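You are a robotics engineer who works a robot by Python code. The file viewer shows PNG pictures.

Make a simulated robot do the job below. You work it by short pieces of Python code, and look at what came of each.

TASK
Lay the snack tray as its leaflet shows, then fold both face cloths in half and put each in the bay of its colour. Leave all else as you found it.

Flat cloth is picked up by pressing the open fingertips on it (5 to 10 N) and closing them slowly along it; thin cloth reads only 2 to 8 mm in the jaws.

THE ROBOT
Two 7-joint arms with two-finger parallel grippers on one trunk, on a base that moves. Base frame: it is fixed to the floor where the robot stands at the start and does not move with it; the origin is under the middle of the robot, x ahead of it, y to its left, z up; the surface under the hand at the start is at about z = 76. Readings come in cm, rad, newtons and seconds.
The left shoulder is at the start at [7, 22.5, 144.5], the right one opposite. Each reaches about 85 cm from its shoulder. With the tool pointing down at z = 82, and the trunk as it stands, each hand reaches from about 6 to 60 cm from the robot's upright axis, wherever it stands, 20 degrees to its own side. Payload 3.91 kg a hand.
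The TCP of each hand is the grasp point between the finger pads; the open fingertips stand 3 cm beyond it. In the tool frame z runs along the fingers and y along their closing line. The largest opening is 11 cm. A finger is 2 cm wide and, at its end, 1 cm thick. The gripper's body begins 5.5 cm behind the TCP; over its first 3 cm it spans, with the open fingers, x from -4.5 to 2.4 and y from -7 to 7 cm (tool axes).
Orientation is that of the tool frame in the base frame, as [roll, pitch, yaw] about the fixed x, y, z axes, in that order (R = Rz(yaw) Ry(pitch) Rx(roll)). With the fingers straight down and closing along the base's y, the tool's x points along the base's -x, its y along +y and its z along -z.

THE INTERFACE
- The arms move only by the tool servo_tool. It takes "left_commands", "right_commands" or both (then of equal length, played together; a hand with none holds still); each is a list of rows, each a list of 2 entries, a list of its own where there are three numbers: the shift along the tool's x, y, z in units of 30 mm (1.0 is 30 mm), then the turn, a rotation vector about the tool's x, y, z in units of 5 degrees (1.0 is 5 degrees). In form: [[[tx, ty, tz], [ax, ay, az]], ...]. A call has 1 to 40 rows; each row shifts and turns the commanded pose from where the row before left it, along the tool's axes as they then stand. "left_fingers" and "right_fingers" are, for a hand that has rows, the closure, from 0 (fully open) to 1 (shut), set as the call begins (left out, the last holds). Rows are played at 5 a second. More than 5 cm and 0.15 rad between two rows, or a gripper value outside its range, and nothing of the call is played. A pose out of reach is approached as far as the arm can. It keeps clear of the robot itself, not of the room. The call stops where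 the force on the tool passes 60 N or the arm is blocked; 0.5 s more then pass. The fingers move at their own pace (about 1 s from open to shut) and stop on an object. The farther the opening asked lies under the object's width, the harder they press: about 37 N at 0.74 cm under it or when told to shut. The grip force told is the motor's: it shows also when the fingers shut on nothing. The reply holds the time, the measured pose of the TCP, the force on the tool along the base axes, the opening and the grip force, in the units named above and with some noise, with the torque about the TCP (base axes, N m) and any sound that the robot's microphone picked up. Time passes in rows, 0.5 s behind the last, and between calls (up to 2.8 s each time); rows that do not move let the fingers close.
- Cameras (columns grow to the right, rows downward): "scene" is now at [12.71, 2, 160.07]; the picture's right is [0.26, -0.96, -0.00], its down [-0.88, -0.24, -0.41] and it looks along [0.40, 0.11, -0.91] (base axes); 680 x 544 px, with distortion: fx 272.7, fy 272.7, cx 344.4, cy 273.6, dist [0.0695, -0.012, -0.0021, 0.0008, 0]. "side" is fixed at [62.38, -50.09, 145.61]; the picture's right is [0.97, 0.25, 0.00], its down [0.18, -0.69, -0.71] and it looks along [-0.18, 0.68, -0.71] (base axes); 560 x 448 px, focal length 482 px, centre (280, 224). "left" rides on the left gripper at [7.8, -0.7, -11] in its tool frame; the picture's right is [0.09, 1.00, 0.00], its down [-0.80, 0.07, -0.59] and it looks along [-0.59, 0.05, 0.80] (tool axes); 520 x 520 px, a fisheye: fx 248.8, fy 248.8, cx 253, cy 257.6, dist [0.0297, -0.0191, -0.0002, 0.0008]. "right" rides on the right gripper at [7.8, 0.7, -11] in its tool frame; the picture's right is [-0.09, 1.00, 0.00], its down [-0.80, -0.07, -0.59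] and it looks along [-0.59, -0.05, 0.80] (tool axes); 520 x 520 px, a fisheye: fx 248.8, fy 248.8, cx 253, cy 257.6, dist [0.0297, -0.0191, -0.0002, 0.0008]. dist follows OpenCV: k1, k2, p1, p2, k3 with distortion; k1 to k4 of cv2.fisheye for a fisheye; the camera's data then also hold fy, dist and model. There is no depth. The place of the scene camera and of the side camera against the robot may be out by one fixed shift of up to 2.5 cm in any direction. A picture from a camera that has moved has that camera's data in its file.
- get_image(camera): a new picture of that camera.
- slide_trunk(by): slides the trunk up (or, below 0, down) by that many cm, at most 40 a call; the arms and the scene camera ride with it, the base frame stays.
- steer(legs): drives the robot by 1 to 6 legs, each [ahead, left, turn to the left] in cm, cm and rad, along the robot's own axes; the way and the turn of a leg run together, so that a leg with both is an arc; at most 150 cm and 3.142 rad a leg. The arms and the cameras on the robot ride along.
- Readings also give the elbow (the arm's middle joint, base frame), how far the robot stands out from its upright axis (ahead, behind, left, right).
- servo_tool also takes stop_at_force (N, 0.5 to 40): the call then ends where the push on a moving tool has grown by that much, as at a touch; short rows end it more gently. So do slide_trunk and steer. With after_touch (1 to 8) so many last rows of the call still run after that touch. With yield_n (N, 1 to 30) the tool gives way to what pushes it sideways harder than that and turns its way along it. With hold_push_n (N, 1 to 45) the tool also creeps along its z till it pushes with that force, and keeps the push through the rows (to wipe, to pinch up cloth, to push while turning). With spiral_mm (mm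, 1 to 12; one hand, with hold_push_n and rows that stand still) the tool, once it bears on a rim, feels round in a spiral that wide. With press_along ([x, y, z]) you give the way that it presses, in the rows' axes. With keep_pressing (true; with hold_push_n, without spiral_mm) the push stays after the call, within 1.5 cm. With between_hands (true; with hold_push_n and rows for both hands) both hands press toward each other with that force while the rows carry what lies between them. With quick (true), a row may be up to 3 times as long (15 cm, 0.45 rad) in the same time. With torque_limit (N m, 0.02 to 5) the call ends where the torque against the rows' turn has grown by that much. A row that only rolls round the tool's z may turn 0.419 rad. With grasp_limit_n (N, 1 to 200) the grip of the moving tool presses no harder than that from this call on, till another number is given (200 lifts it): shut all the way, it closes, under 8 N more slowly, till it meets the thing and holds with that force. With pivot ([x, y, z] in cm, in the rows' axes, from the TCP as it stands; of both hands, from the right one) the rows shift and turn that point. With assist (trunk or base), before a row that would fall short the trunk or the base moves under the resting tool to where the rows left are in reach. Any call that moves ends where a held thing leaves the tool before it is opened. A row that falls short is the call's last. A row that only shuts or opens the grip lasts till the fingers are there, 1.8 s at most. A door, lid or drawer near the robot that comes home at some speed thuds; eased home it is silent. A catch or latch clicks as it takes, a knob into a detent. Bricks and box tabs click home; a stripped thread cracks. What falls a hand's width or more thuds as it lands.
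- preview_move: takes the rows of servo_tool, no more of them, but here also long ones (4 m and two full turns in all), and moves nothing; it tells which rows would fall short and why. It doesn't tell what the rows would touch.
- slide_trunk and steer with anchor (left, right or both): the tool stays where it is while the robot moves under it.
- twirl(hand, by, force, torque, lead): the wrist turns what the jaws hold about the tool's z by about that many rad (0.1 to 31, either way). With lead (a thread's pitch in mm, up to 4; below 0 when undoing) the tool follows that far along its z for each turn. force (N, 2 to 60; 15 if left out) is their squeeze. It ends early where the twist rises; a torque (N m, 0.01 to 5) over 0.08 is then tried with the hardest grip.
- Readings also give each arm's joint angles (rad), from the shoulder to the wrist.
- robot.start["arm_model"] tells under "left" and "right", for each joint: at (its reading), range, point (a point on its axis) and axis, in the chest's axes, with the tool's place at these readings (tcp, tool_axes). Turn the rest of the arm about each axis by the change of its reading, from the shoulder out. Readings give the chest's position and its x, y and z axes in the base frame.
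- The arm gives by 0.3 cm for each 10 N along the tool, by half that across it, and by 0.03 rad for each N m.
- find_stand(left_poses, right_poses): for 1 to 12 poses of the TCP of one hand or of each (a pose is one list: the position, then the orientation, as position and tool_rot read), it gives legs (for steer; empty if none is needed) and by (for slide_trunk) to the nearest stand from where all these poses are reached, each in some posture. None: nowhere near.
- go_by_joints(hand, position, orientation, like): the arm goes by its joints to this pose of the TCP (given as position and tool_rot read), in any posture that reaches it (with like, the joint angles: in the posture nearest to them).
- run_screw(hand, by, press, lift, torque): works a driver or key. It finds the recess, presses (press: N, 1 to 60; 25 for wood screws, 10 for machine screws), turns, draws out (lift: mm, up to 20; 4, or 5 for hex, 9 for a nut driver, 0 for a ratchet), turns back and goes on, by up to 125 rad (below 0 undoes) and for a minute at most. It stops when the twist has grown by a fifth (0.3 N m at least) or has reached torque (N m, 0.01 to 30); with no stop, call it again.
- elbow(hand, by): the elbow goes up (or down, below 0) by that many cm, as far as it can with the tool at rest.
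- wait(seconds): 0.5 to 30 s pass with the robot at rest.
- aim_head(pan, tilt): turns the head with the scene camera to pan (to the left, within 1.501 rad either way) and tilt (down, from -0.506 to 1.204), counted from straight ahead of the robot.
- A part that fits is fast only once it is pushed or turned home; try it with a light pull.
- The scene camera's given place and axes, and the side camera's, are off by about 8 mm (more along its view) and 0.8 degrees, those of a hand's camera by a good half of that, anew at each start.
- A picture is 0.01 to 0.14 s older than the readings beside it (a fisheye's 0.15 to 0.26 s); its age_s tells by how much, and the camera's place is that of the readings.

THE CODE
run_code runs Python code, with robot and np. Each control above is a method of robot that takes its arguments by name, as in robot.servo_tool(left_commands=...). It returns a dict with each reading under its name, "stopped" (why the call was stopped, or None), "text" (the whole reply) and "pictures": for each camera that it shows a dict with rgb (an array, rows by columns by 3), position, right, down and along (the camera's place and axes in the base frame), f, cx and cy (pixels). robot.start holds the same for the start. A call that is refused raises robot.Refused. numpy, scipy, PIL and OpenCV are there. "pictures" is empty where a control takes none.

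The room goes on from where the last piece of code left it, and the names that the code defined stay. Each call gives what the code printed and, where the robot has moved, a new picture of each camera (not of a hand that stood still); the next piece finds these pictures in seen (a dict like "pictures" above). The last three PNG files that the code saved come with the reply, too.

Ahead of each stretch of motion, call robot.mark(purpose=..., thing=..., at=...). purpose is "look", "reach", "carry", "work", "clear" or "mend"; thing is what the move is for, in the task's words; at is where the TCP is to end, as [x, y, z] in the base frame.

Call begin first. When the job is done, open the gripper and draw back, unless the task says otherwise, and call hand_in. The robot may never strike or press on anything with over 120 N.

Request:
begin()

```text
The code runs in /workdir/runs/start0.
clock: 0.0
left_position: [47.78, 21.38, 94.8]
left_tool_rot: [-3.141, -0.002, -3.139]
left_force: [-0.2, 0.2, 0.3]
left_moment: [-0.02, 0.01, 0.03]
left_width: 10.99
left_gripper_force: 0.1
left_joint angles: [0.084, -0.003, -0.024, 1.524, -0.031, -1.606, 0.056]
left_elbow: [11.55, 22.27, 114.91]
right_position: [42.18, -13.64, 96.92]
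right_tool_rot: [-3.142, -0.003, -3.141]
right_force: [0.3, -0.3, -1.0]
right_moment: [-0.01, -0.02, -0.01]
right_width: 11.01
right_gripper_force: 0.1
right_joint angles: [-0.065, 0.023, -0.258, 1.74, 0.042, -1.67, 0.218]
right_elbow: [7.03, -22.36, 114.31]
trunk travel left (down, up): [-94.0, 0.0]
robot x, y, heading: [0.01, 0.08, -0.005]
stands out: [52.4, 26.5, 28.3, 28.3]
chest position: [0.51, 0.04, 144.38]
chest axes: [[1.0, 0.0, -0.003], [0.0, 1.0, -0.0002], [0.003, 0.0002, 1.0]]
head pan, tilt: [0.265, 1.141]
at 0 s; pictures: scene, right, left, side
```

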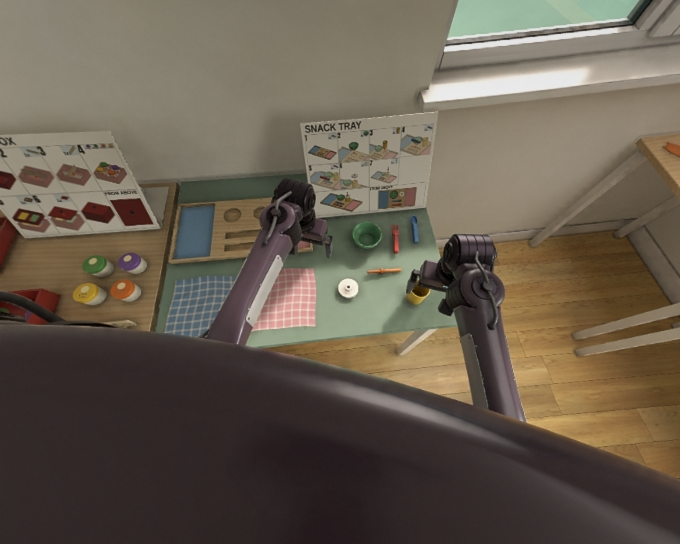

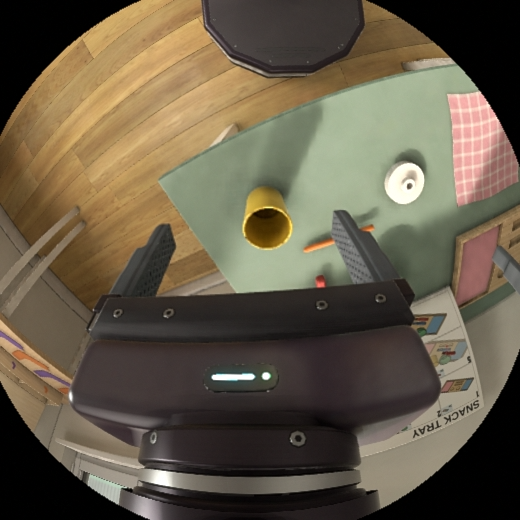

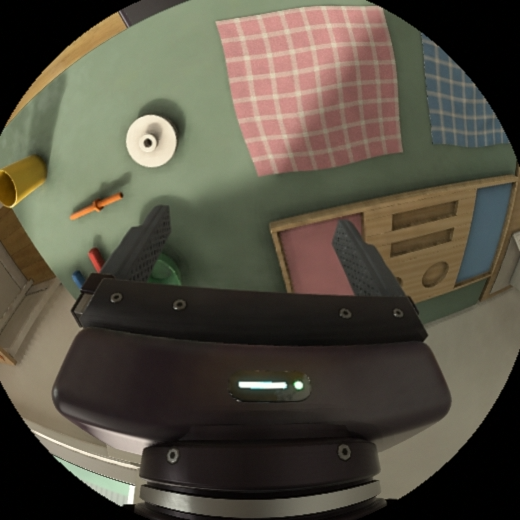

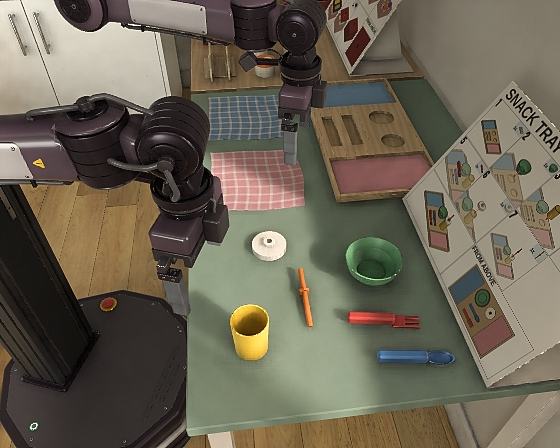

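```python
from PIL import Image
import cv2, os
print(robot.start.keys())
P=robot.start['pictures']
for k,v in P.items():
    print(k,{a:b for a,b in v.items() if a!='rgb'})
def crop(rgb,box,s,name):
    im=Image.fromarray(rgb).crop(box)
    im=im.resize((int(im.width*s),int(im.height*s)),Image.LANCZOS); im.save(name); return im
crop(P['scene']['rgb'],(290,100,450,230),7,'a.png')
crop(P['side']['rgb'],(390,70,560,400),4,'b.png')
crop(P['scene']['rgb'],(150,160,470,360),4,'c.png')
print(robot.start['arm_model'])
```

```text
dict_keys(['stopped', 'text', 'clock', 'left_position', 'left_tool_rot', 'left_force', 'left_moment', 'left_width', 'left_gripper_force', 'left_joint angles', 'left_elbow', 'right_position', 'right_tool_rot', 'right_force', 'right_moment', 'right_width', 'right_gripper_force', 'right_joint angles', 'right_elbow', 'trunk travel left (down, up)', 'robot x, y, heading', 'stands out', 'chest position', 'chest axes', 'head pan, tilt', 'pictures', 'arm_model'])
scene {'position': array([ 12.71,   2.  , 160.07]), 'right': array([ 2.623e-01, -9.650e-01, -6.000e-04]), 'down': array([-0.8786, -0.2386, -0.4138]), 'along': array([ 0.3992,  0.109 , -0.9104]), 'f': 272.7, 'cx': 344.4, 'cy': 273.6, 'fy': 272.7, 'dist': array([ 0.0695, -0.012 , -0.0021,  0.0008,  0.    ]), 'model': 'radial', 'age_s': 0.05}
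right {'position': array([ 34.48, -12.97, 107.91]), 'right': array([ 8.680e-02,  9.962e-01, -1.000e-04]), 'down': array([ 0.8025, -0.0699,  0.5924]), 'along': array([ 0.5902, -0.0515, -0.8056]), 'f': 248.8, 'cx': 253.0, 'cy': 257.6, 'fy': 248.8, 'dist': array([ 0.0297, -0.0191, -0.0002,  0.0008]), 'model': 'fisheye', 'age_s': 0.221}
left {'position': array([ 40.06,  20.6 , 105.9 ]), 'right': array([-8.790e-02,  9.961e-01,  6.000e-04]), 'down': array([0.8022, 0.0704, 0.5929]), 'along': array([ 0.5905,  0.0526, -0.8053]), 'f': 248.8, 'cx': 253.0, 'cy': 257.6, 'fy': 248.8, 'dist': array([ 0.0297, -0.0191, -0.0002,  0.0008]), 'model': 'fisheye', 'age_s': 0.206}
side {'position': array([ 62.38, -50.09, 145.61]), 'right': array([0.968 , 0.2509, 0.    ]), 'down': array([ 0.1778, -0.6858, -0.7057]), 'along': array([-0.1771,  0.6831, -0.7085]), 'f': 482.4, 'cx': 280.0, 'cy': 224.0, 'age_s': 0.079}
{'left': {'at': [0.08343, -0.00314, -0.02426, 1.5235, -0.03142, -1.60518, 0.05568], 'range': [[-1.15192, 2.96706], [-0.40143, 2.56563], [-2.56563, 2.56563], [0.03491, 2.51327], [-1.46608, 1.46608], [-2.00713, 2.00713], [-3.00197, 3.00197]], 'point': [[6.57, 15.47, 0.04], [6.57, 22.47, 0.04], [7.35, 22.44, -8.92], [11.15, 22.34, -29.67], [39.7, 21.64, -30.55], [47.18, 21.22, -30.26], [47.21, 21.22, -35.76]], 'axis': [[0.0, -1.0, -0.0002], [0.9963, 0.0, 0.0863], [-0.0863, 0.0029, 0.9963], [-0.0243, -0.9997, 0.0008], [-0.0392, 0.0017, 0.9992], [-0.0558, -0.9984, -0.0005], [-0.0048, -0.0002, 1.0]], 'slides': [False, False, False, False, False, False, False], 'tcp': [47.28, 21.23, -49.26], 'tool_axes': [[-1.0, 0.0001, -0.0048], [0.0001, 1.0, 0.0002], [0.0048, 0.0002, -1.0]]}, 'right': {'at': [-0.06493, 0.02199, -0.25901, 1.74027, 0.04189, -1.67011, 0.21817], 'range': [[-1.15192, 2.96706], [-0.40143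, 2.56563], [-2.56563, 2.56563], [0.03491, 2.51327], [-1.46608, 1.46608], [-2.00713, 2.00713], [-3.00197, 3.00197]], 'point': [[6.57, -15.53, 0.04], [6.57, -22.53, 0.03], [6.01, -22.73, -8.95], [6.64, -22.67, -30.03], [34.24, -15.33, -29.07], [41.52, -13.72, -28.29], [41.55, -13.72, -33.79]], 'axis': [[0.0, -1.0, -0.0002], [-0.9981, 0.0, 0.062], [-0.0619, -0.0218, -0.9978], [0.2569, -0.9664, 0.0051], [0.1016, 0.0217, -0.9946], [0.2164, -0.9763, 0.0008], [0.0048, 0.0003, -1.0]], 'slides': [False, False, False, False, False, False, False], 'tcp': [41.61, -13.71, -47.29], 'tool_axes': [[-1.0, 0.0, -0.0048], [0.0, 1.0, 0.0003], [0.0048, 0.0003, -1.0]]}}
at 0 s; pictures: a.png, b.png, c.png
```

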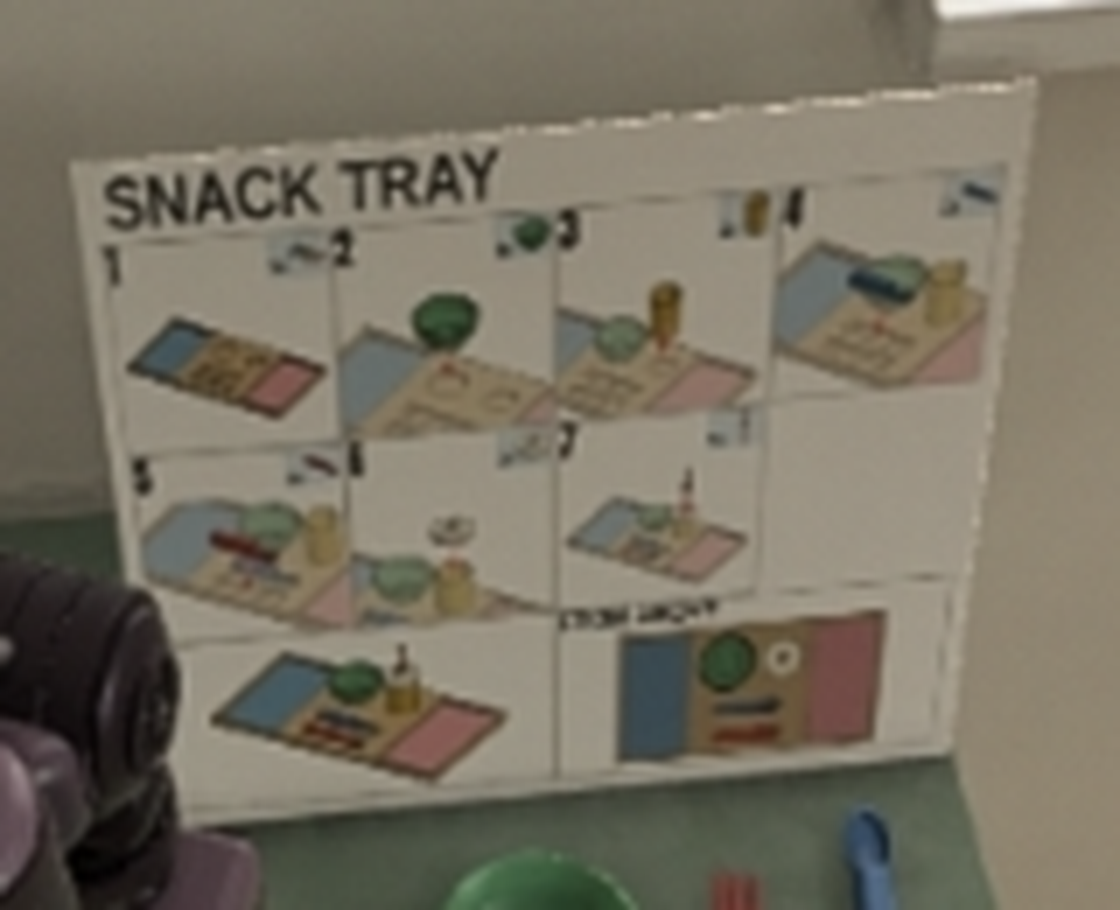

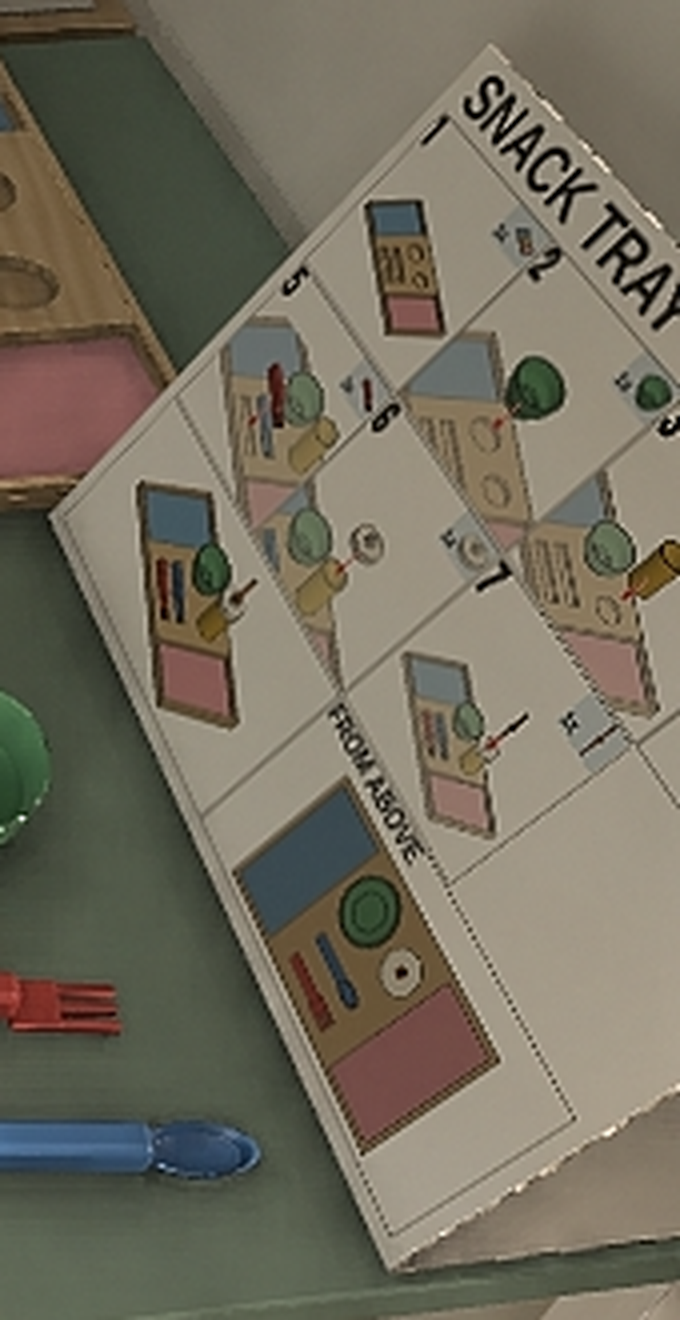

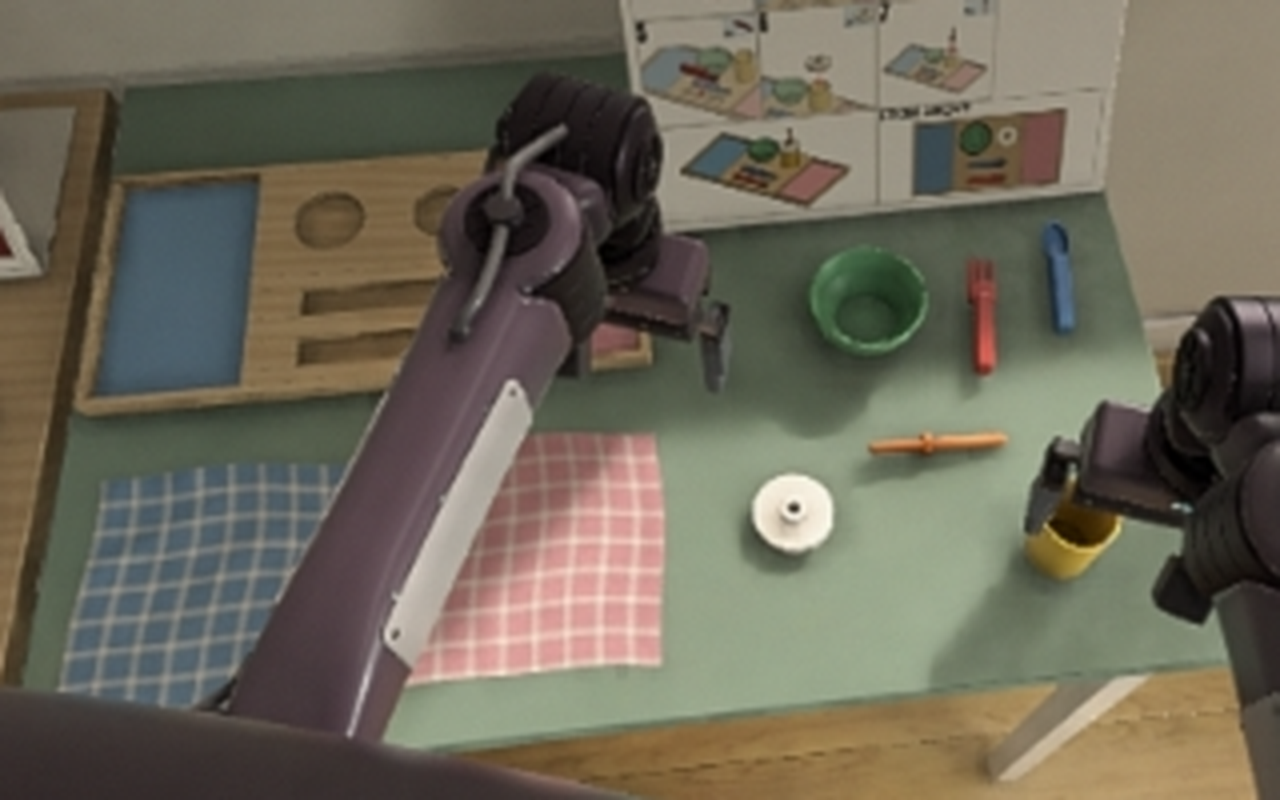

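```python
from scipy.spatial.transform import Rotation as Rot
from PIL import ImageDraw
def camR(c): return np.array([c['right'],c['down'],c['along']],float)
def Kof(c): return np.array([[c['f'],0,c['cx']],[0,c.get('fy',c['f']),c['cy']],[0,0,1.]])
def proj(c,X):
    X=np.asarray(X,float); sh=X.shape[:-1]
    p=(X.reshape(-1,3)-np.array(c['position']))@camR(c).T
    m=c.get('model'); d=c.get('dist')
    if m=='fisheye':
        r=np.hypot(p[:,0],p[:,1]); th=np.arctan2(r,p[:,2])
        td=th*(1+d[0]*th**2+d[1]*th**4+d[2]*th**6+d[3]*th**8)
        x=p[:,0]/np.maximum(r,1e-9)*td; y=p[:,1]/np.maximum(r,1e-9)*td
    else:
        x=p[:,0]/p[:,2]; y=p[:,1]/p[:,2]
        if d is not None:
            r2=x*x+y*y; k=1+d[0]*r2+d[1]*r2**2+d[4]*r2**3
            x,y=x*k+2*d[2]*x*y+d[3]*(r2+2*x*x), y*k+d[2]*(r2+2*y*y)+2*d[3]*x*y
    return np.stack([c['f']*x+c['cx'],c.get('fy',c['f'])*y+c['cy']],-1).reshape(sh+(2,))
def ray(c,uv):
    m=c.get('model'); d=c.get('dist')
    x=(uv[0]-c['cx'])/c['f']; y=(uv[1]-c['cy'])/c.get('fy',c['f'])
    if m=='fisheye':
        td=np.hypot(x,y); th=td
        for _ in range(30): th=td/(1+d[0]*th**2+d[1]*th**4+d[2]*th**6+d[3]*th**8)
        v=np.array([x/max(td,1e-9)*np.sin(th),y/max(td,1e-9)*np.sin(th),np.cos(th)])
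    else:
        if d is not None:
            x,y=cv2.undistortPoints(np.array([[[uv[0],uv[1]]]],float),Kof(c),np.array(d))[0,0]
        v=np.array([x,y,1.])
    v=v@camR(c); return v/np.linalg.norm(v)
def onz(c,uv,z):
    v=ray(c,uv); o=np.array(c['position']); return o+v*(z-o[2])/v[2]
def tri(obs):
    A=np.zeros((3,3));b=np.zeros(3)
    for c,uv in obs:
        v=ray(c,uv);M=np.eye(3)-np.outer(v,v);A+=M;b+=M@np.array(c['position'])
    X=np.linalg.solve(A,b)
    return X,[np.round(proj(c,X)-np.array(uv),1) for c,uv in obs]
def ortho(c,z,xr,yr,s=12,name=None,grid=5):
    xs=np.arange(xr[1],xr[0],-1/s); ys=np.arange(yr[1],yr[0],-1/s)
    Y,X=np.meshgrid(ys,xs); G=np.stack([X,Y,np.full_like(X,z)],-1)
    uv=proj(c,G).astype(np.float32)
    im=cv2.remap(np.ascontiguousarray(c['rgb']),uv[...,0],uv[...,1],cv2.INTER_CUBIC)
    im=Image.fromarray(im)
    if grid:
        d=ImageDraw.Draw(im,'RGBA')
        for x in np.arange(np.ceil(xr[0]/grid)*grid,xr[1],grid):
            r=(xr[1]-x)*s; d.line([(0,r),(im.width,r)],fill=(255,255,255,60)); d.text((2,r),'%g'%x,fill=(255,255,0,255))
        for y in np.arange(np.ceil(yr[0]/grid)*grid,yr[1],grid):
            r=(yr[1]-y)*s; d.line([(r,0),(r,im.height)],fill=(255,255,255,60)); d.text((r+2,2),'%g'%y,fill=(255,255,0,255))
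    if name: im.save(name)
    return im
P0=P
ortho(P['scene'],76,(15,85),(-30,75),12,'a.png')
ortho(P['side'],76,(15,85),(-30,75),12,'b.png')
ortho(P['left'],76,(15,85),(-30,75),12,'c.png')
```

```text
at 0 s; pictures: a.png, b.png, c.png
```

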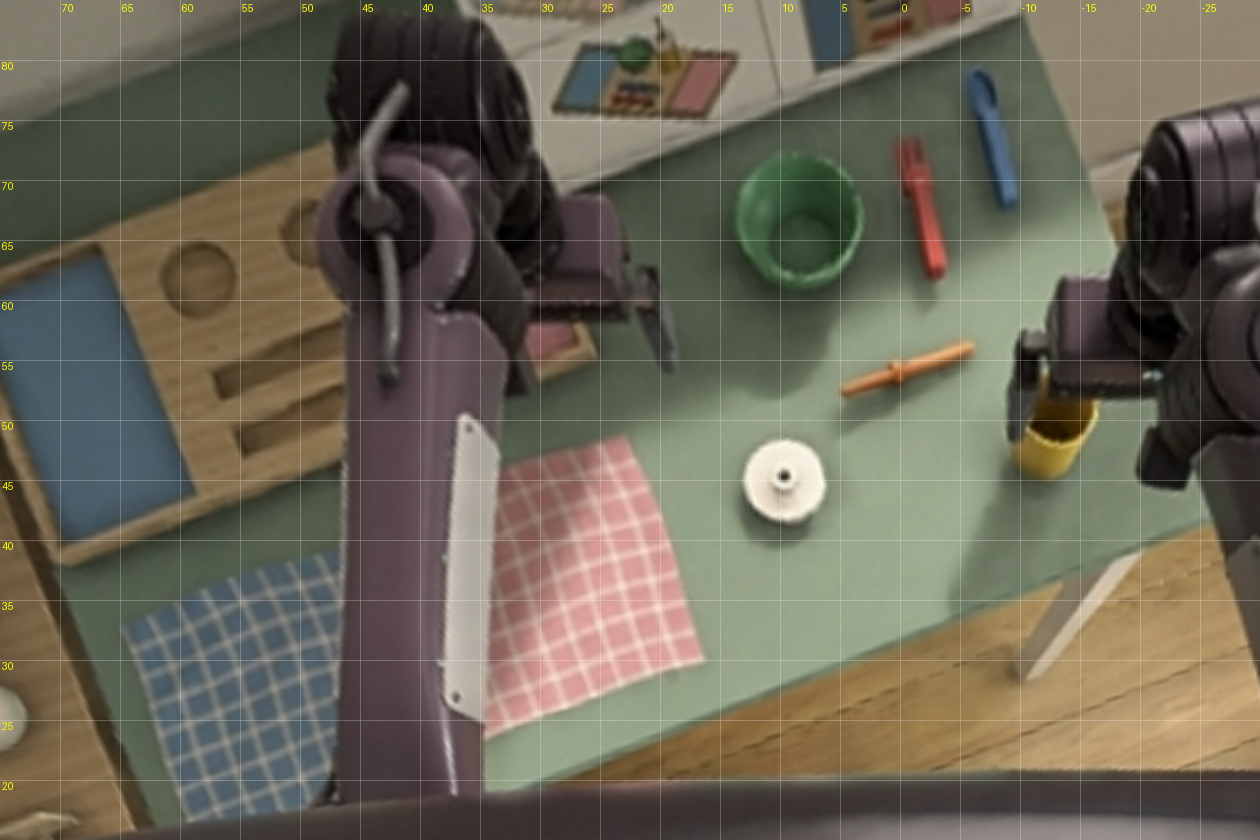

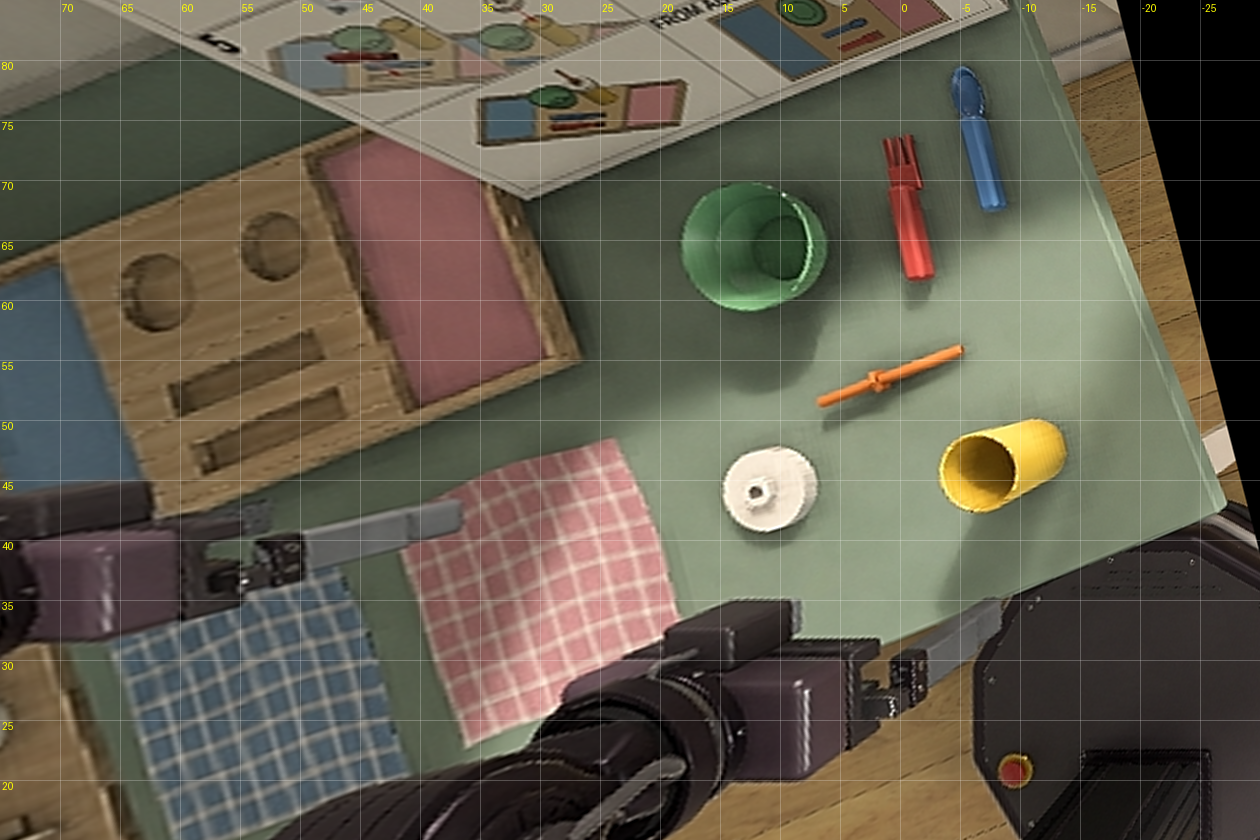

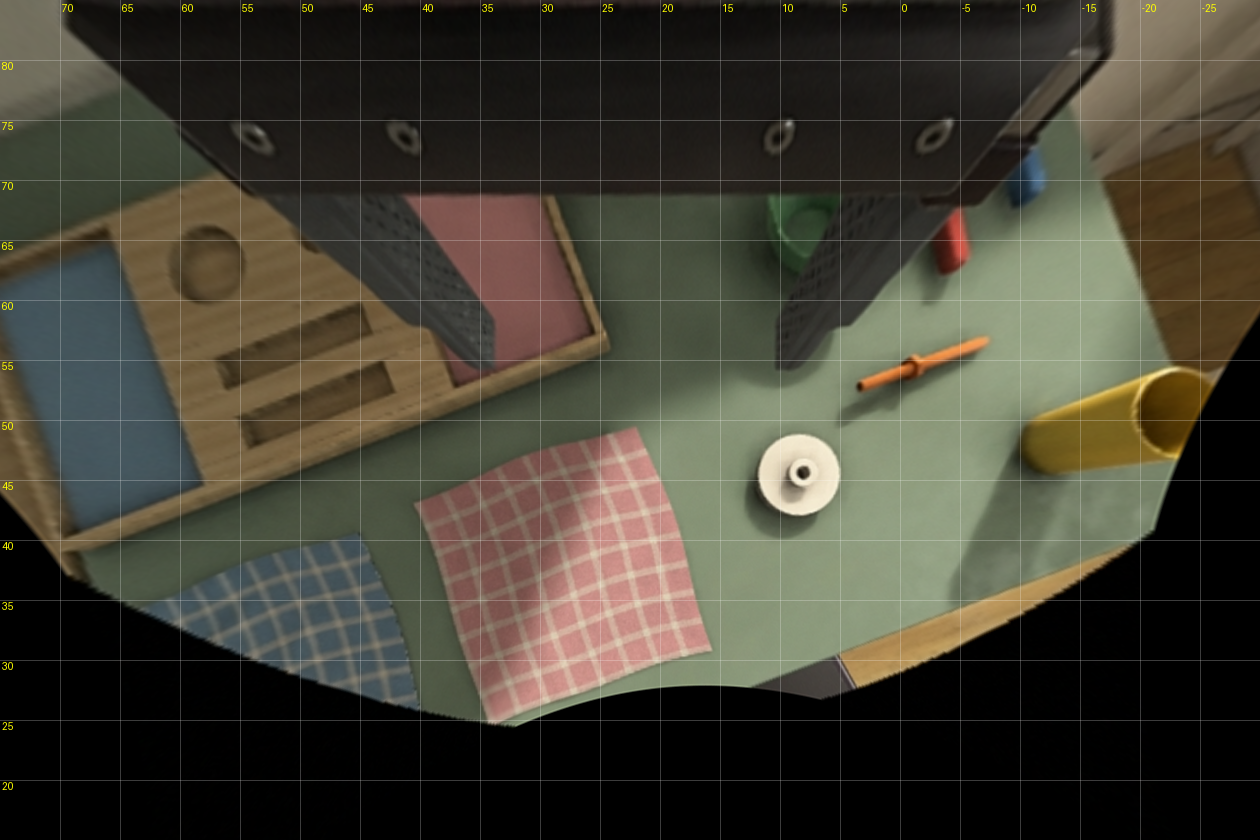

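```python
ortho(P['right'],76,(15,85),(-30,75),12,'a.png')
crop(P['side']['rgb'],(215,220,465,380),5,'b.png')
crop(P['side']['rgb'],(295,70,445,210),8,'c.png')
```

```text
at 0 s; pictures: a.png, b.png, c.png
```

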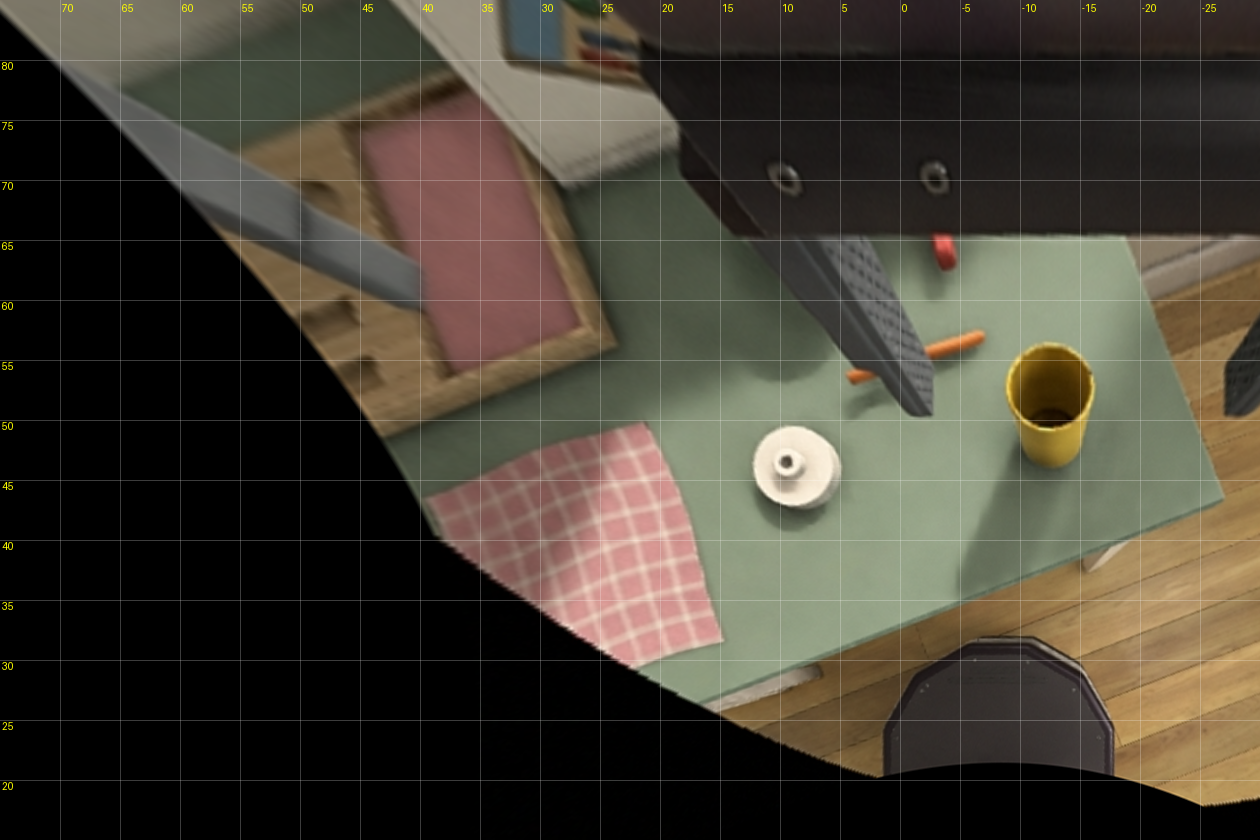

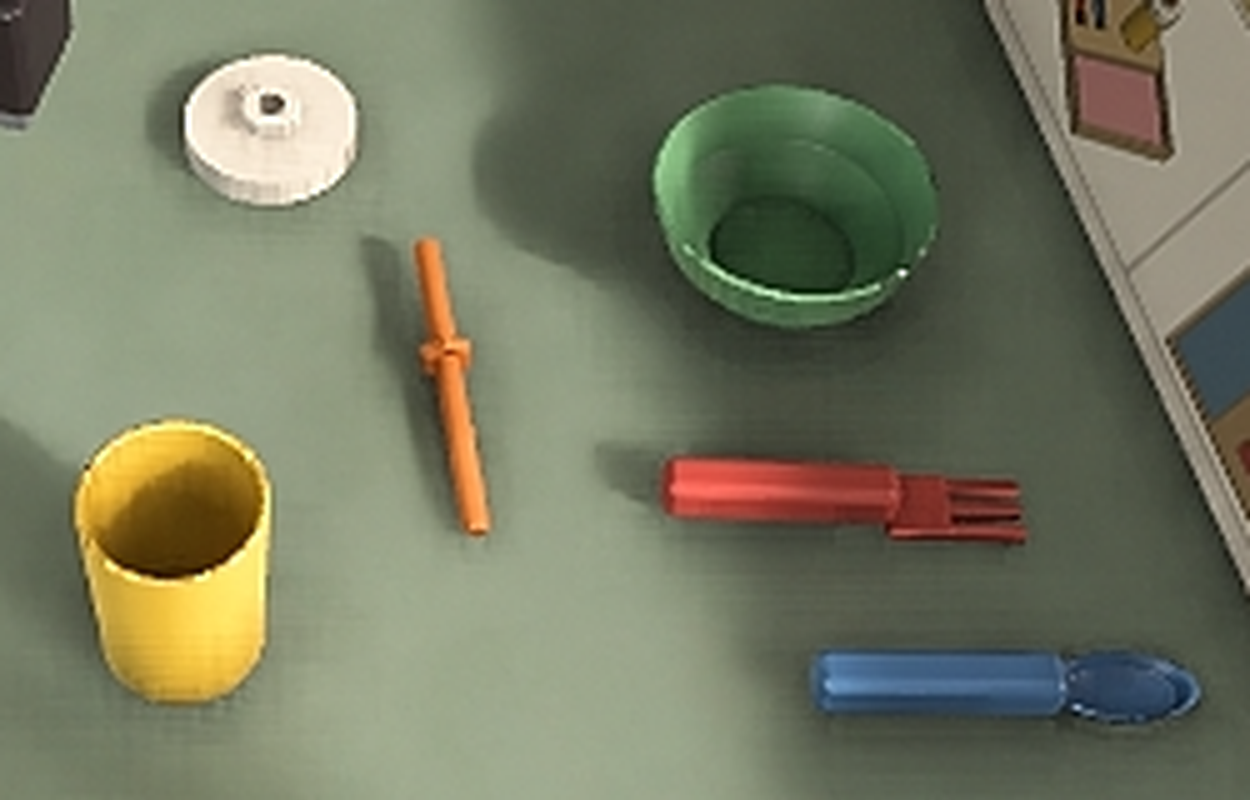

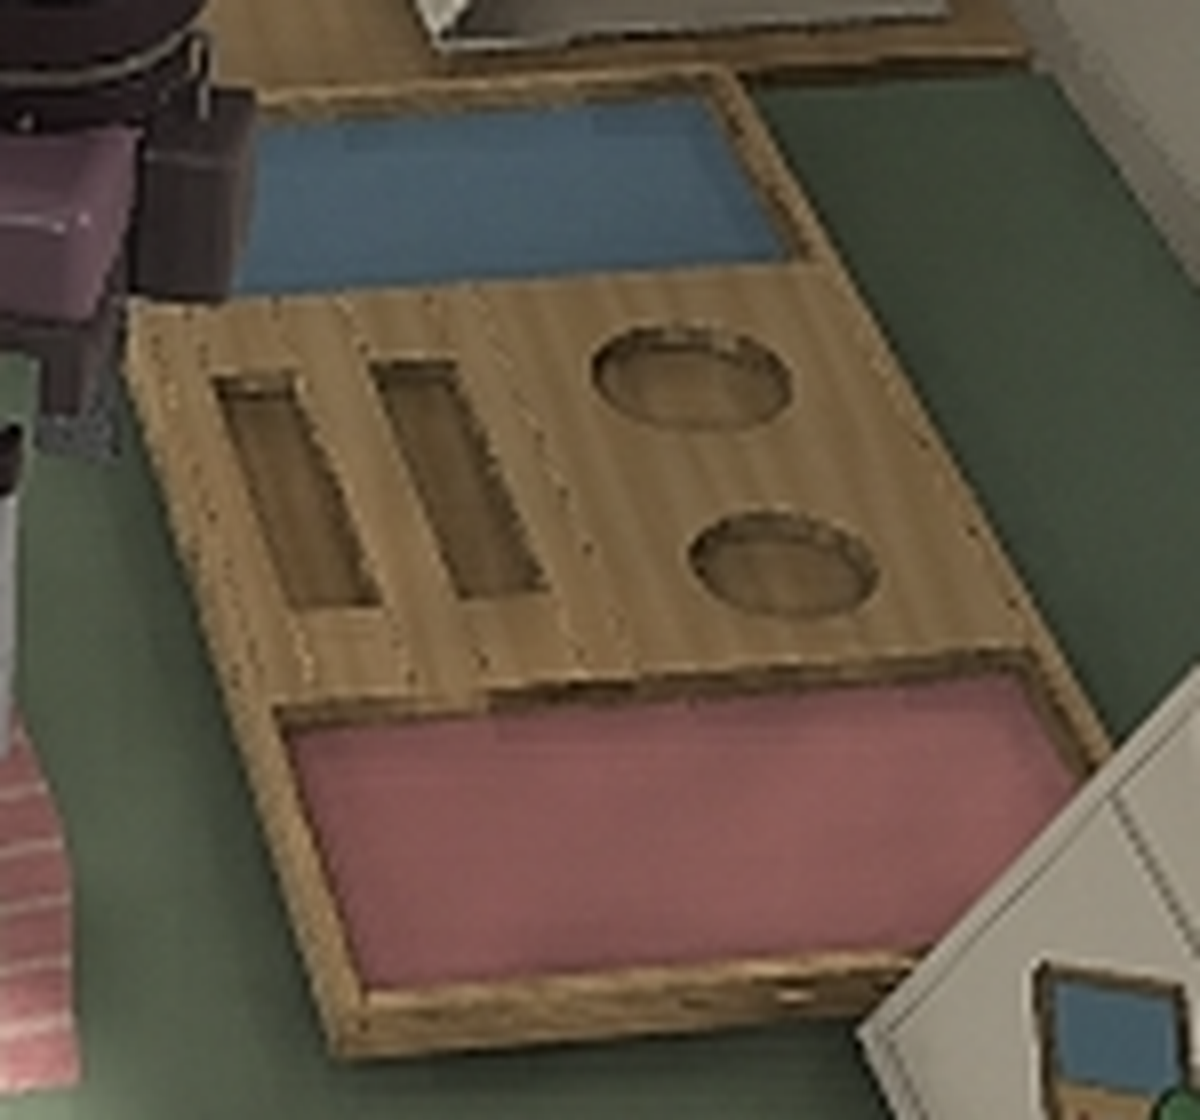

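```python
crop(P['left']['rgb'],(0,100,200,300),6,'a.png')
crop(P['right']['rgb'],(230,140,450,300),6,'b.png')
crop(P['left']['rgb'],(260,160,520,320),5,'c.png')
```

```text
at 0 s; pictures: a.png, b.png, c.png
```

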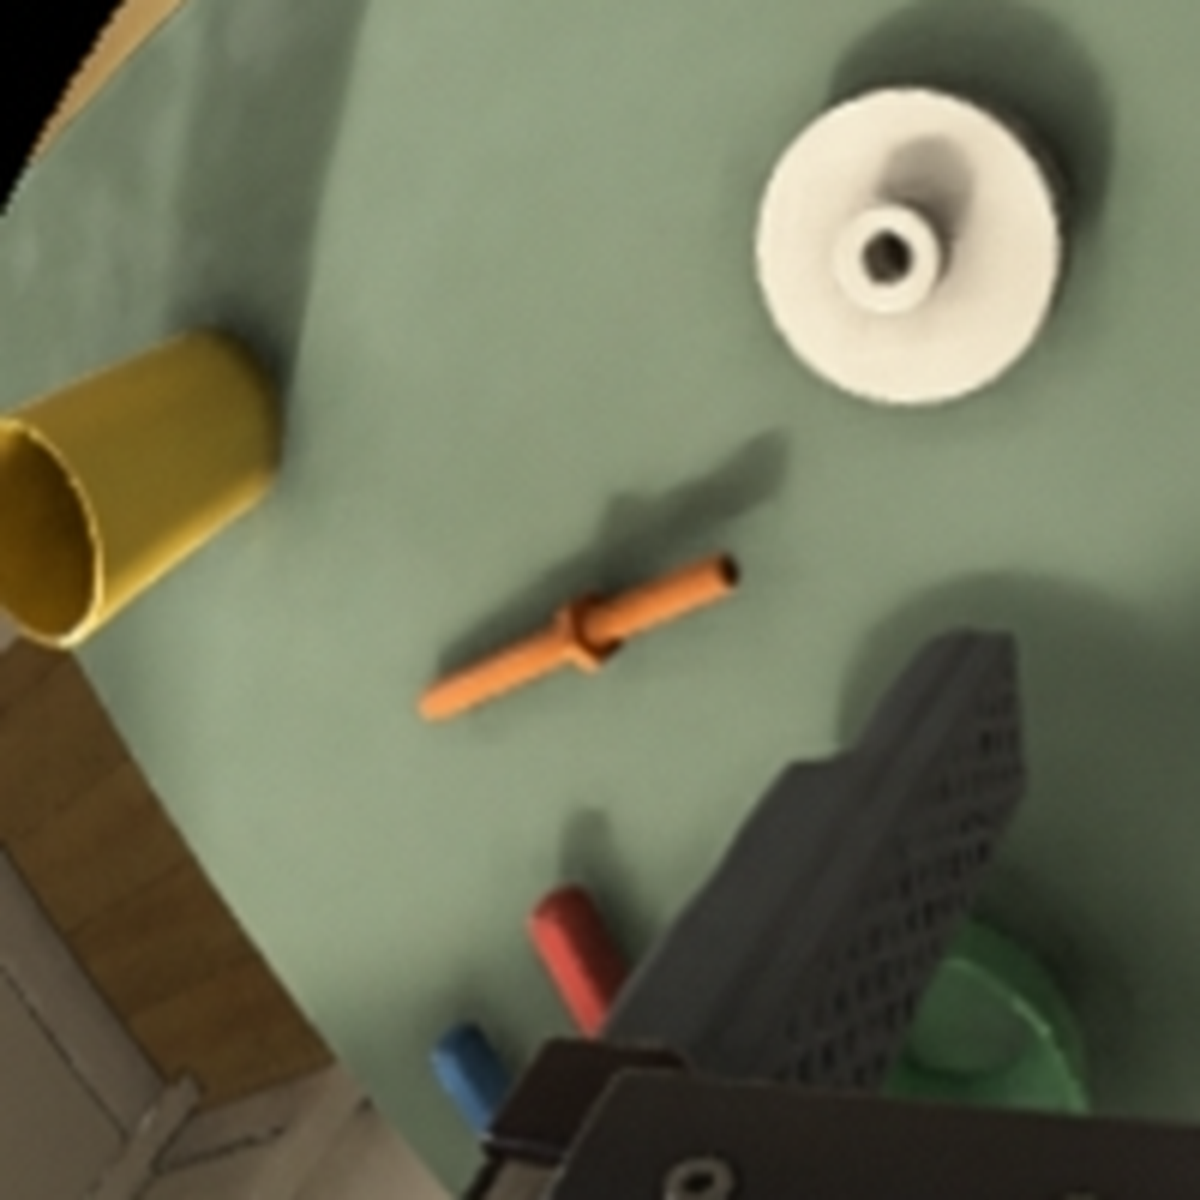

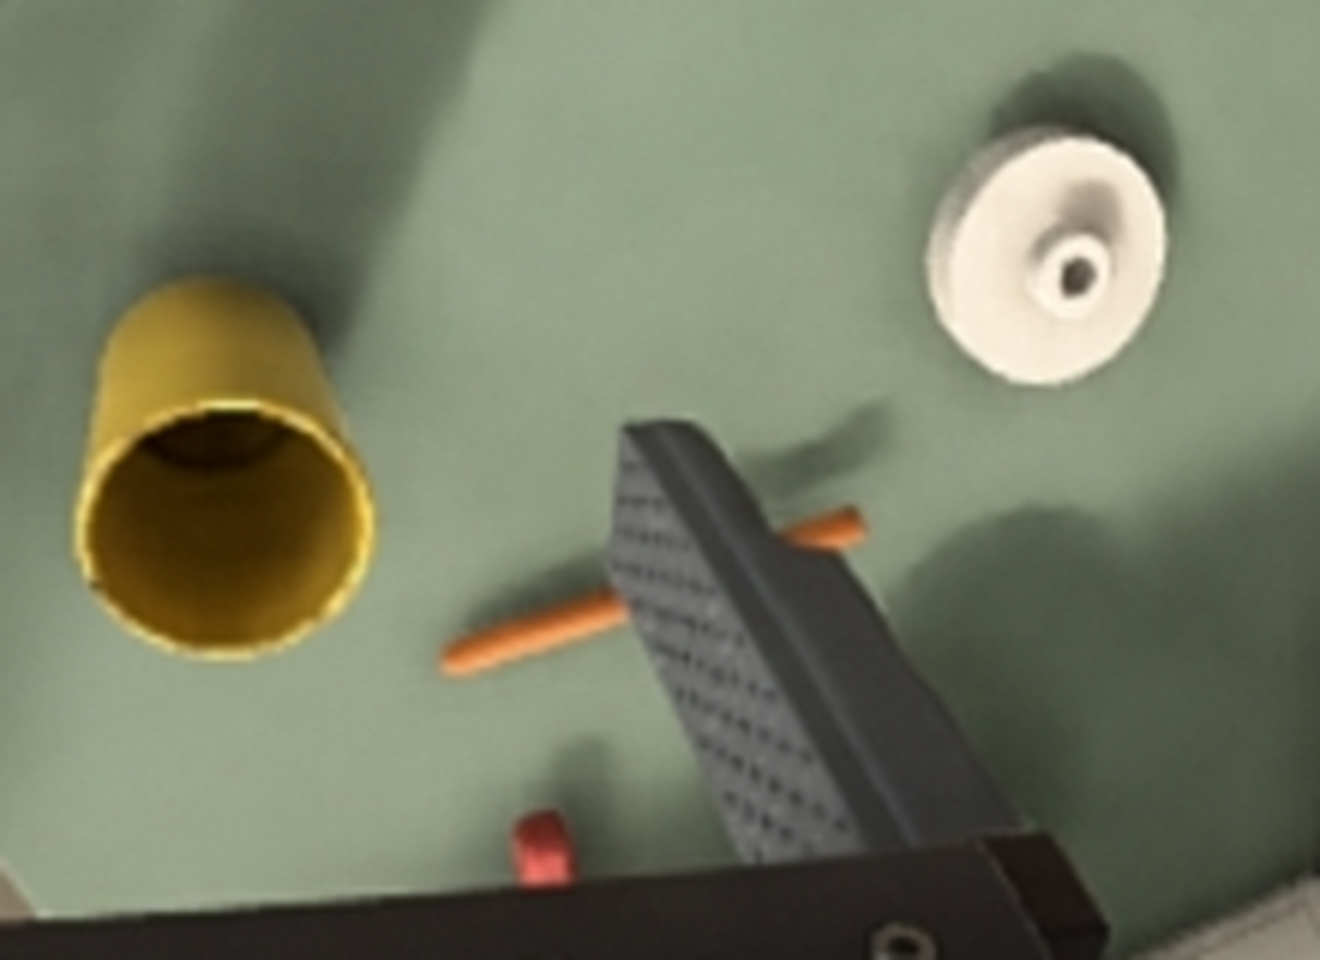

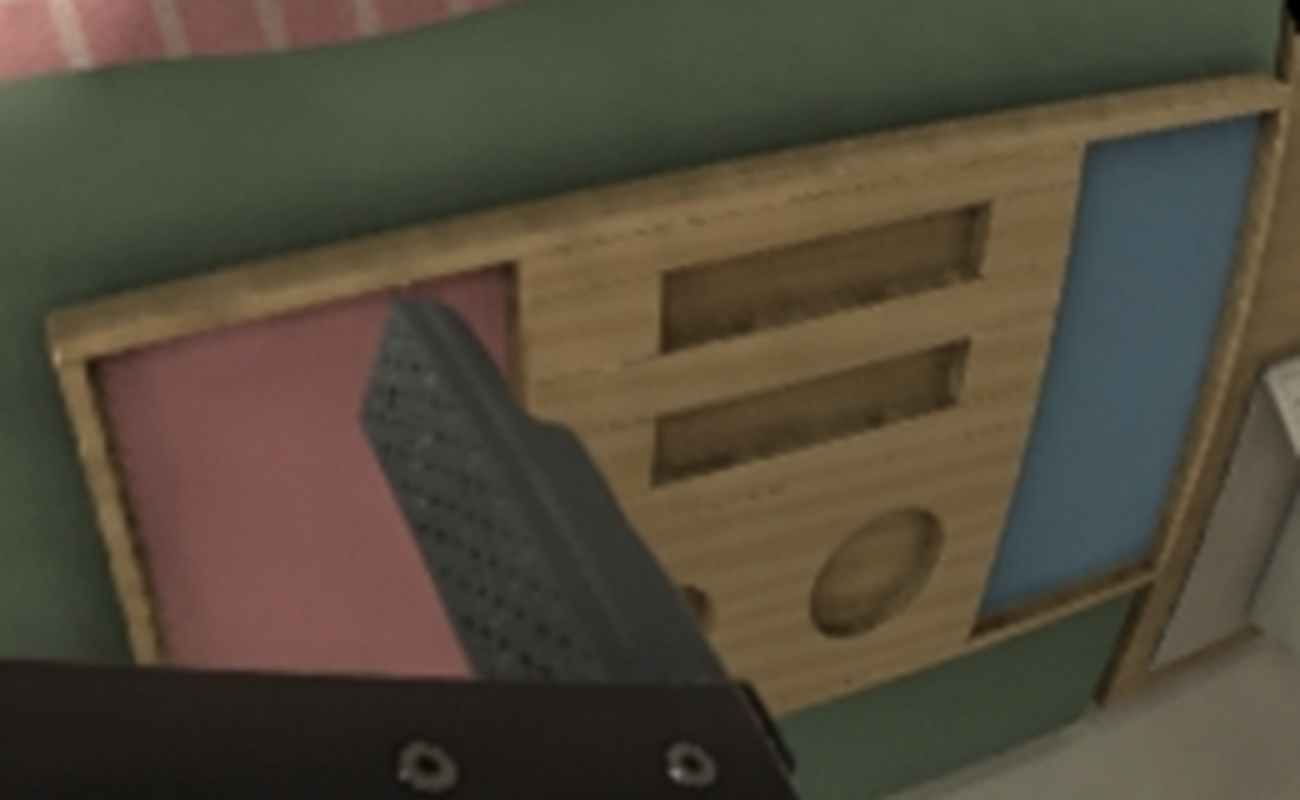

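```python
from scipy.optimize import least_squares
def cp(box,s): return lambda X,Y:(X/s+box[0]-0.5,Y/s+box[1]-0.5)
La=cp((0,100),6); Ra=cp((230,140),6); Sa=cp((215,220),5); Ca=cp((150,160),4); Lc=cp((260,160),5); Sc=cp((295,70),8)
def op(k): return lambda X,Y: tuple(proj(P0[k],[85-Y/12,75-X/12,76]))
oC,oS,oL,oR=op('scene'),op('side'),op('left'),op('right')
pts={
'lidhole':dict(left=La(888,257),right=Ra(1075,275),side=Sa(272,103),scene=Ca(793,508)),
'strawL':dict(left=La(728,570),right=Ra(860,525),side=Sa(427,243),scene=Ca(869,450)),
'strawR':dict(left=La(425,705),right=Ra(445,662),side=Sa(477,528),scene=Ca(1005,439)),
'collar':dict(left=La(590,632),side=Sa(445,355),scene=Ca(927,444)),
'pinkFR':dict(left=oL(637,428),right=oR(645,422),side=oS(615,438),scene=oC(627,435)),
'pinkNR':dict(left=oL(712,651),right=oR(724,641),scene=oC(705,661)),
'pinkFL':dict(left=oL(415,504),right=oR(425,499)),
'pinkNL':dict(left=oL(489,724),side=oS(466,748)),
'blueFL':dict(side=oS(108,640),scene=oC(122,627)),
'tabNR':dict(right=oR(1224,497),side=oS(1226,505)),
'pbayNR':dict(left=Lc(88,362),side=Sc(362,992),scene=Ca(640,350)),
'pbayNL':dict(left=Lc(517,263),side=Sc(274,708),right=oR(440,380)),
'bowlrec':dict(left=Lc(876,572),side=Sc(692,379),scene=Ca(329,220)),
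'slot1NL':dict(left=Lc(993,203),side=Sc(213,377),scene=Ca(299,339)),
'slot2NL':dict(left=Lc(970,339),side=Sc(368,362),scene=Ca(302,290)),
'slot1NR':dict(left=Lc(661,273),side=Sc(291,610)),
'slot2NR':dict(left=Lc(654,416),side=Sc(457,599)),
'bbayFR':dict(left=Lc(972,636),side=Sc(820,262),scene=Ca(260,175)),
'bbayFL':dict(left=Lc(1150,568),side=Sc(722,72),scene=Ca(125,184)),
'cuptop':dict(right=Ra(226,529),side=Sa(173,501)),
'bowltop':dict(side=Sa(795,193),scene=Ca(869,300)),
'leafBR':dict(side=(487,387),scene=Ca(1105,190)),
}
def adj(c,p):
    c=dict(c); R=Rot.from_rotvec(p[3:6]).as_matrix()
    c['position']=np.array(c['position'])+p[:3]
    for k in('right','down','along'): c[k]=R@np.array(c[k])
    return c
names=list(pts); cams=['left','right','side','scene']
X0=np.array([tri([(P0[k],uv) for k,uv in pts[n].items()])[0] for n in names])
sig={'left':(0.3,0.005),'right':(0.3,0.005),'side':(1.2,0.01),'scene':(1.2,0.01)}
def res(x):
    cc={k:adj(P0[k],x[6*i:6*i+6]) for i,k in enumerate(cams)}; X=x[24:].reshape(-1,3); r=[]
    for n,Xi in zip(names,X):
        for k,uv in pts[n].items(): r+=list((proj(cc[k],Xi)-uv)/0.5)
    for i,k in enumerate(cams): r+=list(x[6*i:6*i+3]/sig[k][0])+list(x[6*i+3:6*i+6]/sig[k][1])
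    return np.array(r)
s=least_squares(res,np.r_[np.zeros(24),X0.ravel()],loss='soft_l1')
np.set_printoptions(precision=2,suppress=True,linewidth=160)
print(s.cost); 
for i,k in enumerate(cams): print(k,s.x[6*i:6*i+3],np.degrees(s.x[6*i+3:6*i+6]))
C0={k:adj(P0[k],s.x[6*i:6*i+6]) for i,k in enumerate(cams)}
XX=dict(zip(names,s.x[24:].reshape(-1,3)))
for n in names: print(n,XX[n],[np.round(proj(C0[k],XX[n])-uv,1) for k,uv in pts[n].items()])
```

```text
39.20959568112589
left [ 0.25  0.   -0.17] [ 0.21 -0.07  0.35]
right [-0.37  0.08  0.35] [-0.15  0.15 -0.02]
side [ 0.45 -0.83 -1.37] [-0.13 -0.13 -0.47]
scene [ 0.21 -0.71 -0.4 ] [-0.05 -0.43 -0.05]
lidhole [45.73  8.83 77.14] [array([ 0.1, -0. ]), array([0.1, 0.2]), array([-0.4,  0.2]), array([ 0.1, -0.2])]
strawL [52.84  4.05 76.63] [array([0.1, 0.2]), array([ 0. , -0.2]), array([-0.2,  0. ]), array([ 0.2, -0.5])]
strawR [56.95 -6.82 75.83] [array([0., 0.]), array([0.2, 0.3]), array([-0.2,  0.2]), array([-0. ,  0.2])]
collar [54.57 -0.41 76.27] [array([-0.2, -0.1]), array([0.3, 0. ]), array([-0.3,  0.1])]
pinkFR [49.82 22.12 75.27] [array([-0. ,  0.2]), array([-0.5, -0.1]), array([-0.1, -0.4]), array([-0.1,  0.1])]
pinkNR [30.93 15.62 75.21] [array([-0.1,  0.3]), array([ 0.1, -0.6]), array([-0.2, -0.2])]
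pinkFL [43.22 40.9  75.38] [array([ 0., -0.]), array([-0.,  0.])]
pinkNL [24.4  34.67 75.  ] [array([ 0.1, -0.2]), array([0.2, 0.1])]
blueFL [33.54 64.4  74.92] [array([ 0.4, -0.3]), array([0.1, 1. ])]
tabNR [ 43.67 -27.92  74.33] [array([-0.1, -0.1]), array([ 0.2, -0. ])]
pbayNR [56.75 25.51 77.08] [array([-0. , -0.5]), array([ 0.3, -0.2]), array([ 0.2, -0.5])]
pbayNL [52.37 36.71 77.16] [array([ 0. , -0.2]), array([ 0. , -0.1]), array([-0.2,  0.2])]
bowlrec [62.2  56.93 76.85] [array([ 0.5, -0.1]), array([0.1, 0.1]), array([ 0.6, -0.1])]
slot1NL [47.51 53.21 77.1 ] [array([-0.4,  0.2]), array([-0. , -0.4]), array([-0.3,  6. ])]
slot2NL [52.18 54.99 77.16] [array([0. , 0.2]), array([ 0.1, -0. ]), array([0. , 5.7])]
slot1NR [52.02 41.39 77.13] [array([0. , 0.1]), array([-0.1,  0.1])]
slot2NR [56.66 43.13 77.14] [array([0., 0.]), array([-0.,  0.])]
bbayFR [65.52 65.67 76.48] [array([-0.2, -0.2]), array([-0.1, -0.1]), array([-0.1, -0.6])]
bbayFL [61.23 76.73 76.57] [array([0.3, 0.1]), array([-0.2,  1. ]), array([-0. , -0.9])]
cuptop [ 48.52 -12.54  82.73] [array([0.1, 0.1]), array([-0.1,  0.1])]
bowltop [65.41  7.31 79.29] [array([-0.1,  0. ]), array([-0. , -0.2])]
leafBR [ 84.73 -11.11  76.23] [array([ 0.1, -0.1]), array([0.1, 0.3])]
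at 0 s; pictures: none, as the robot has not moved
```

```python
def avg(cam,n=6):
    L=[robot.get_image(camera=cam)['pictures'][cam] for _ in range(n)]
    c=dict(L[-1]); c['rgb']=np.mean([l['rgb'].astype(float) for l in L],0).round().astype(np.uint8)
    for k in('position','right','down','along'): c[k]=np.mean([l[k] for l in L],0)
    return c
sd=avg('side',8)
Sb=cp((390,70),4); Cb=cp((290,100),7)
cs=dict(C0['side']); cs['rgb']=sd['rgb']
TL=tri([(cs,Sb(492,45)),(C0['scene'],Cb(72,160))]); BR=tri([(cs,Sb(390,1270)),(C0['scene'],Cb(953,755))])
BL=onz(cs,Sb(48,517),BR[0][2]); print(TL,BR,BL)
TL=TL[0];BR=BR[0]
def planeview(c,O,ex,ey,xr,yr,s,name=None):
    a,b=np.meshgrid(np.arange(xr[0],xr[1],1/s),np.arange(yr[1],yr[0],-1/s))
    G=O+a[...,None]*ex+b[...,None]*ey
    uv=proj(c,G).astype(np.float32)
    im=Image.fromarray(cv2.remap(np.ascontiguousarray(c['rgb']),uv[...,0],uv[...,1],cv2.INTER_CUBIC))
    if name: im.save(name)
    return im
lex=(BR-BL)/np.linalg.norm(BR-BL); ley=TL-BL; ley-=lex*(ley@lex); print(np.linalg.norm(BR-BL),np.linalg.norm(ley)); ley/=np.linalg.norm(ley)
print(lex,ley)
planeview(cs,BL,lex,ley,(-1,45),(-1,33),30,'a.png')
planeview(cs,BL,lex,ley,(5,34),(1,20),50,'b.png')
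```

```text
(array([ 83.8 ,  34.38, 101.91]), [array([ 0.9, -0.9]), array([0.2, 0.8])]) (array([ 84.75, -11.07,  76.14]), [array([ 0., -0.]), array([0., 0.])]) [69.43 28.   76.14]
41.96790441554176 30.18522321271323
[ 0.37 -0.93  0.  ] [0.48 0.19 0.85]
at 0 s; pictures: a.png, b.png
```

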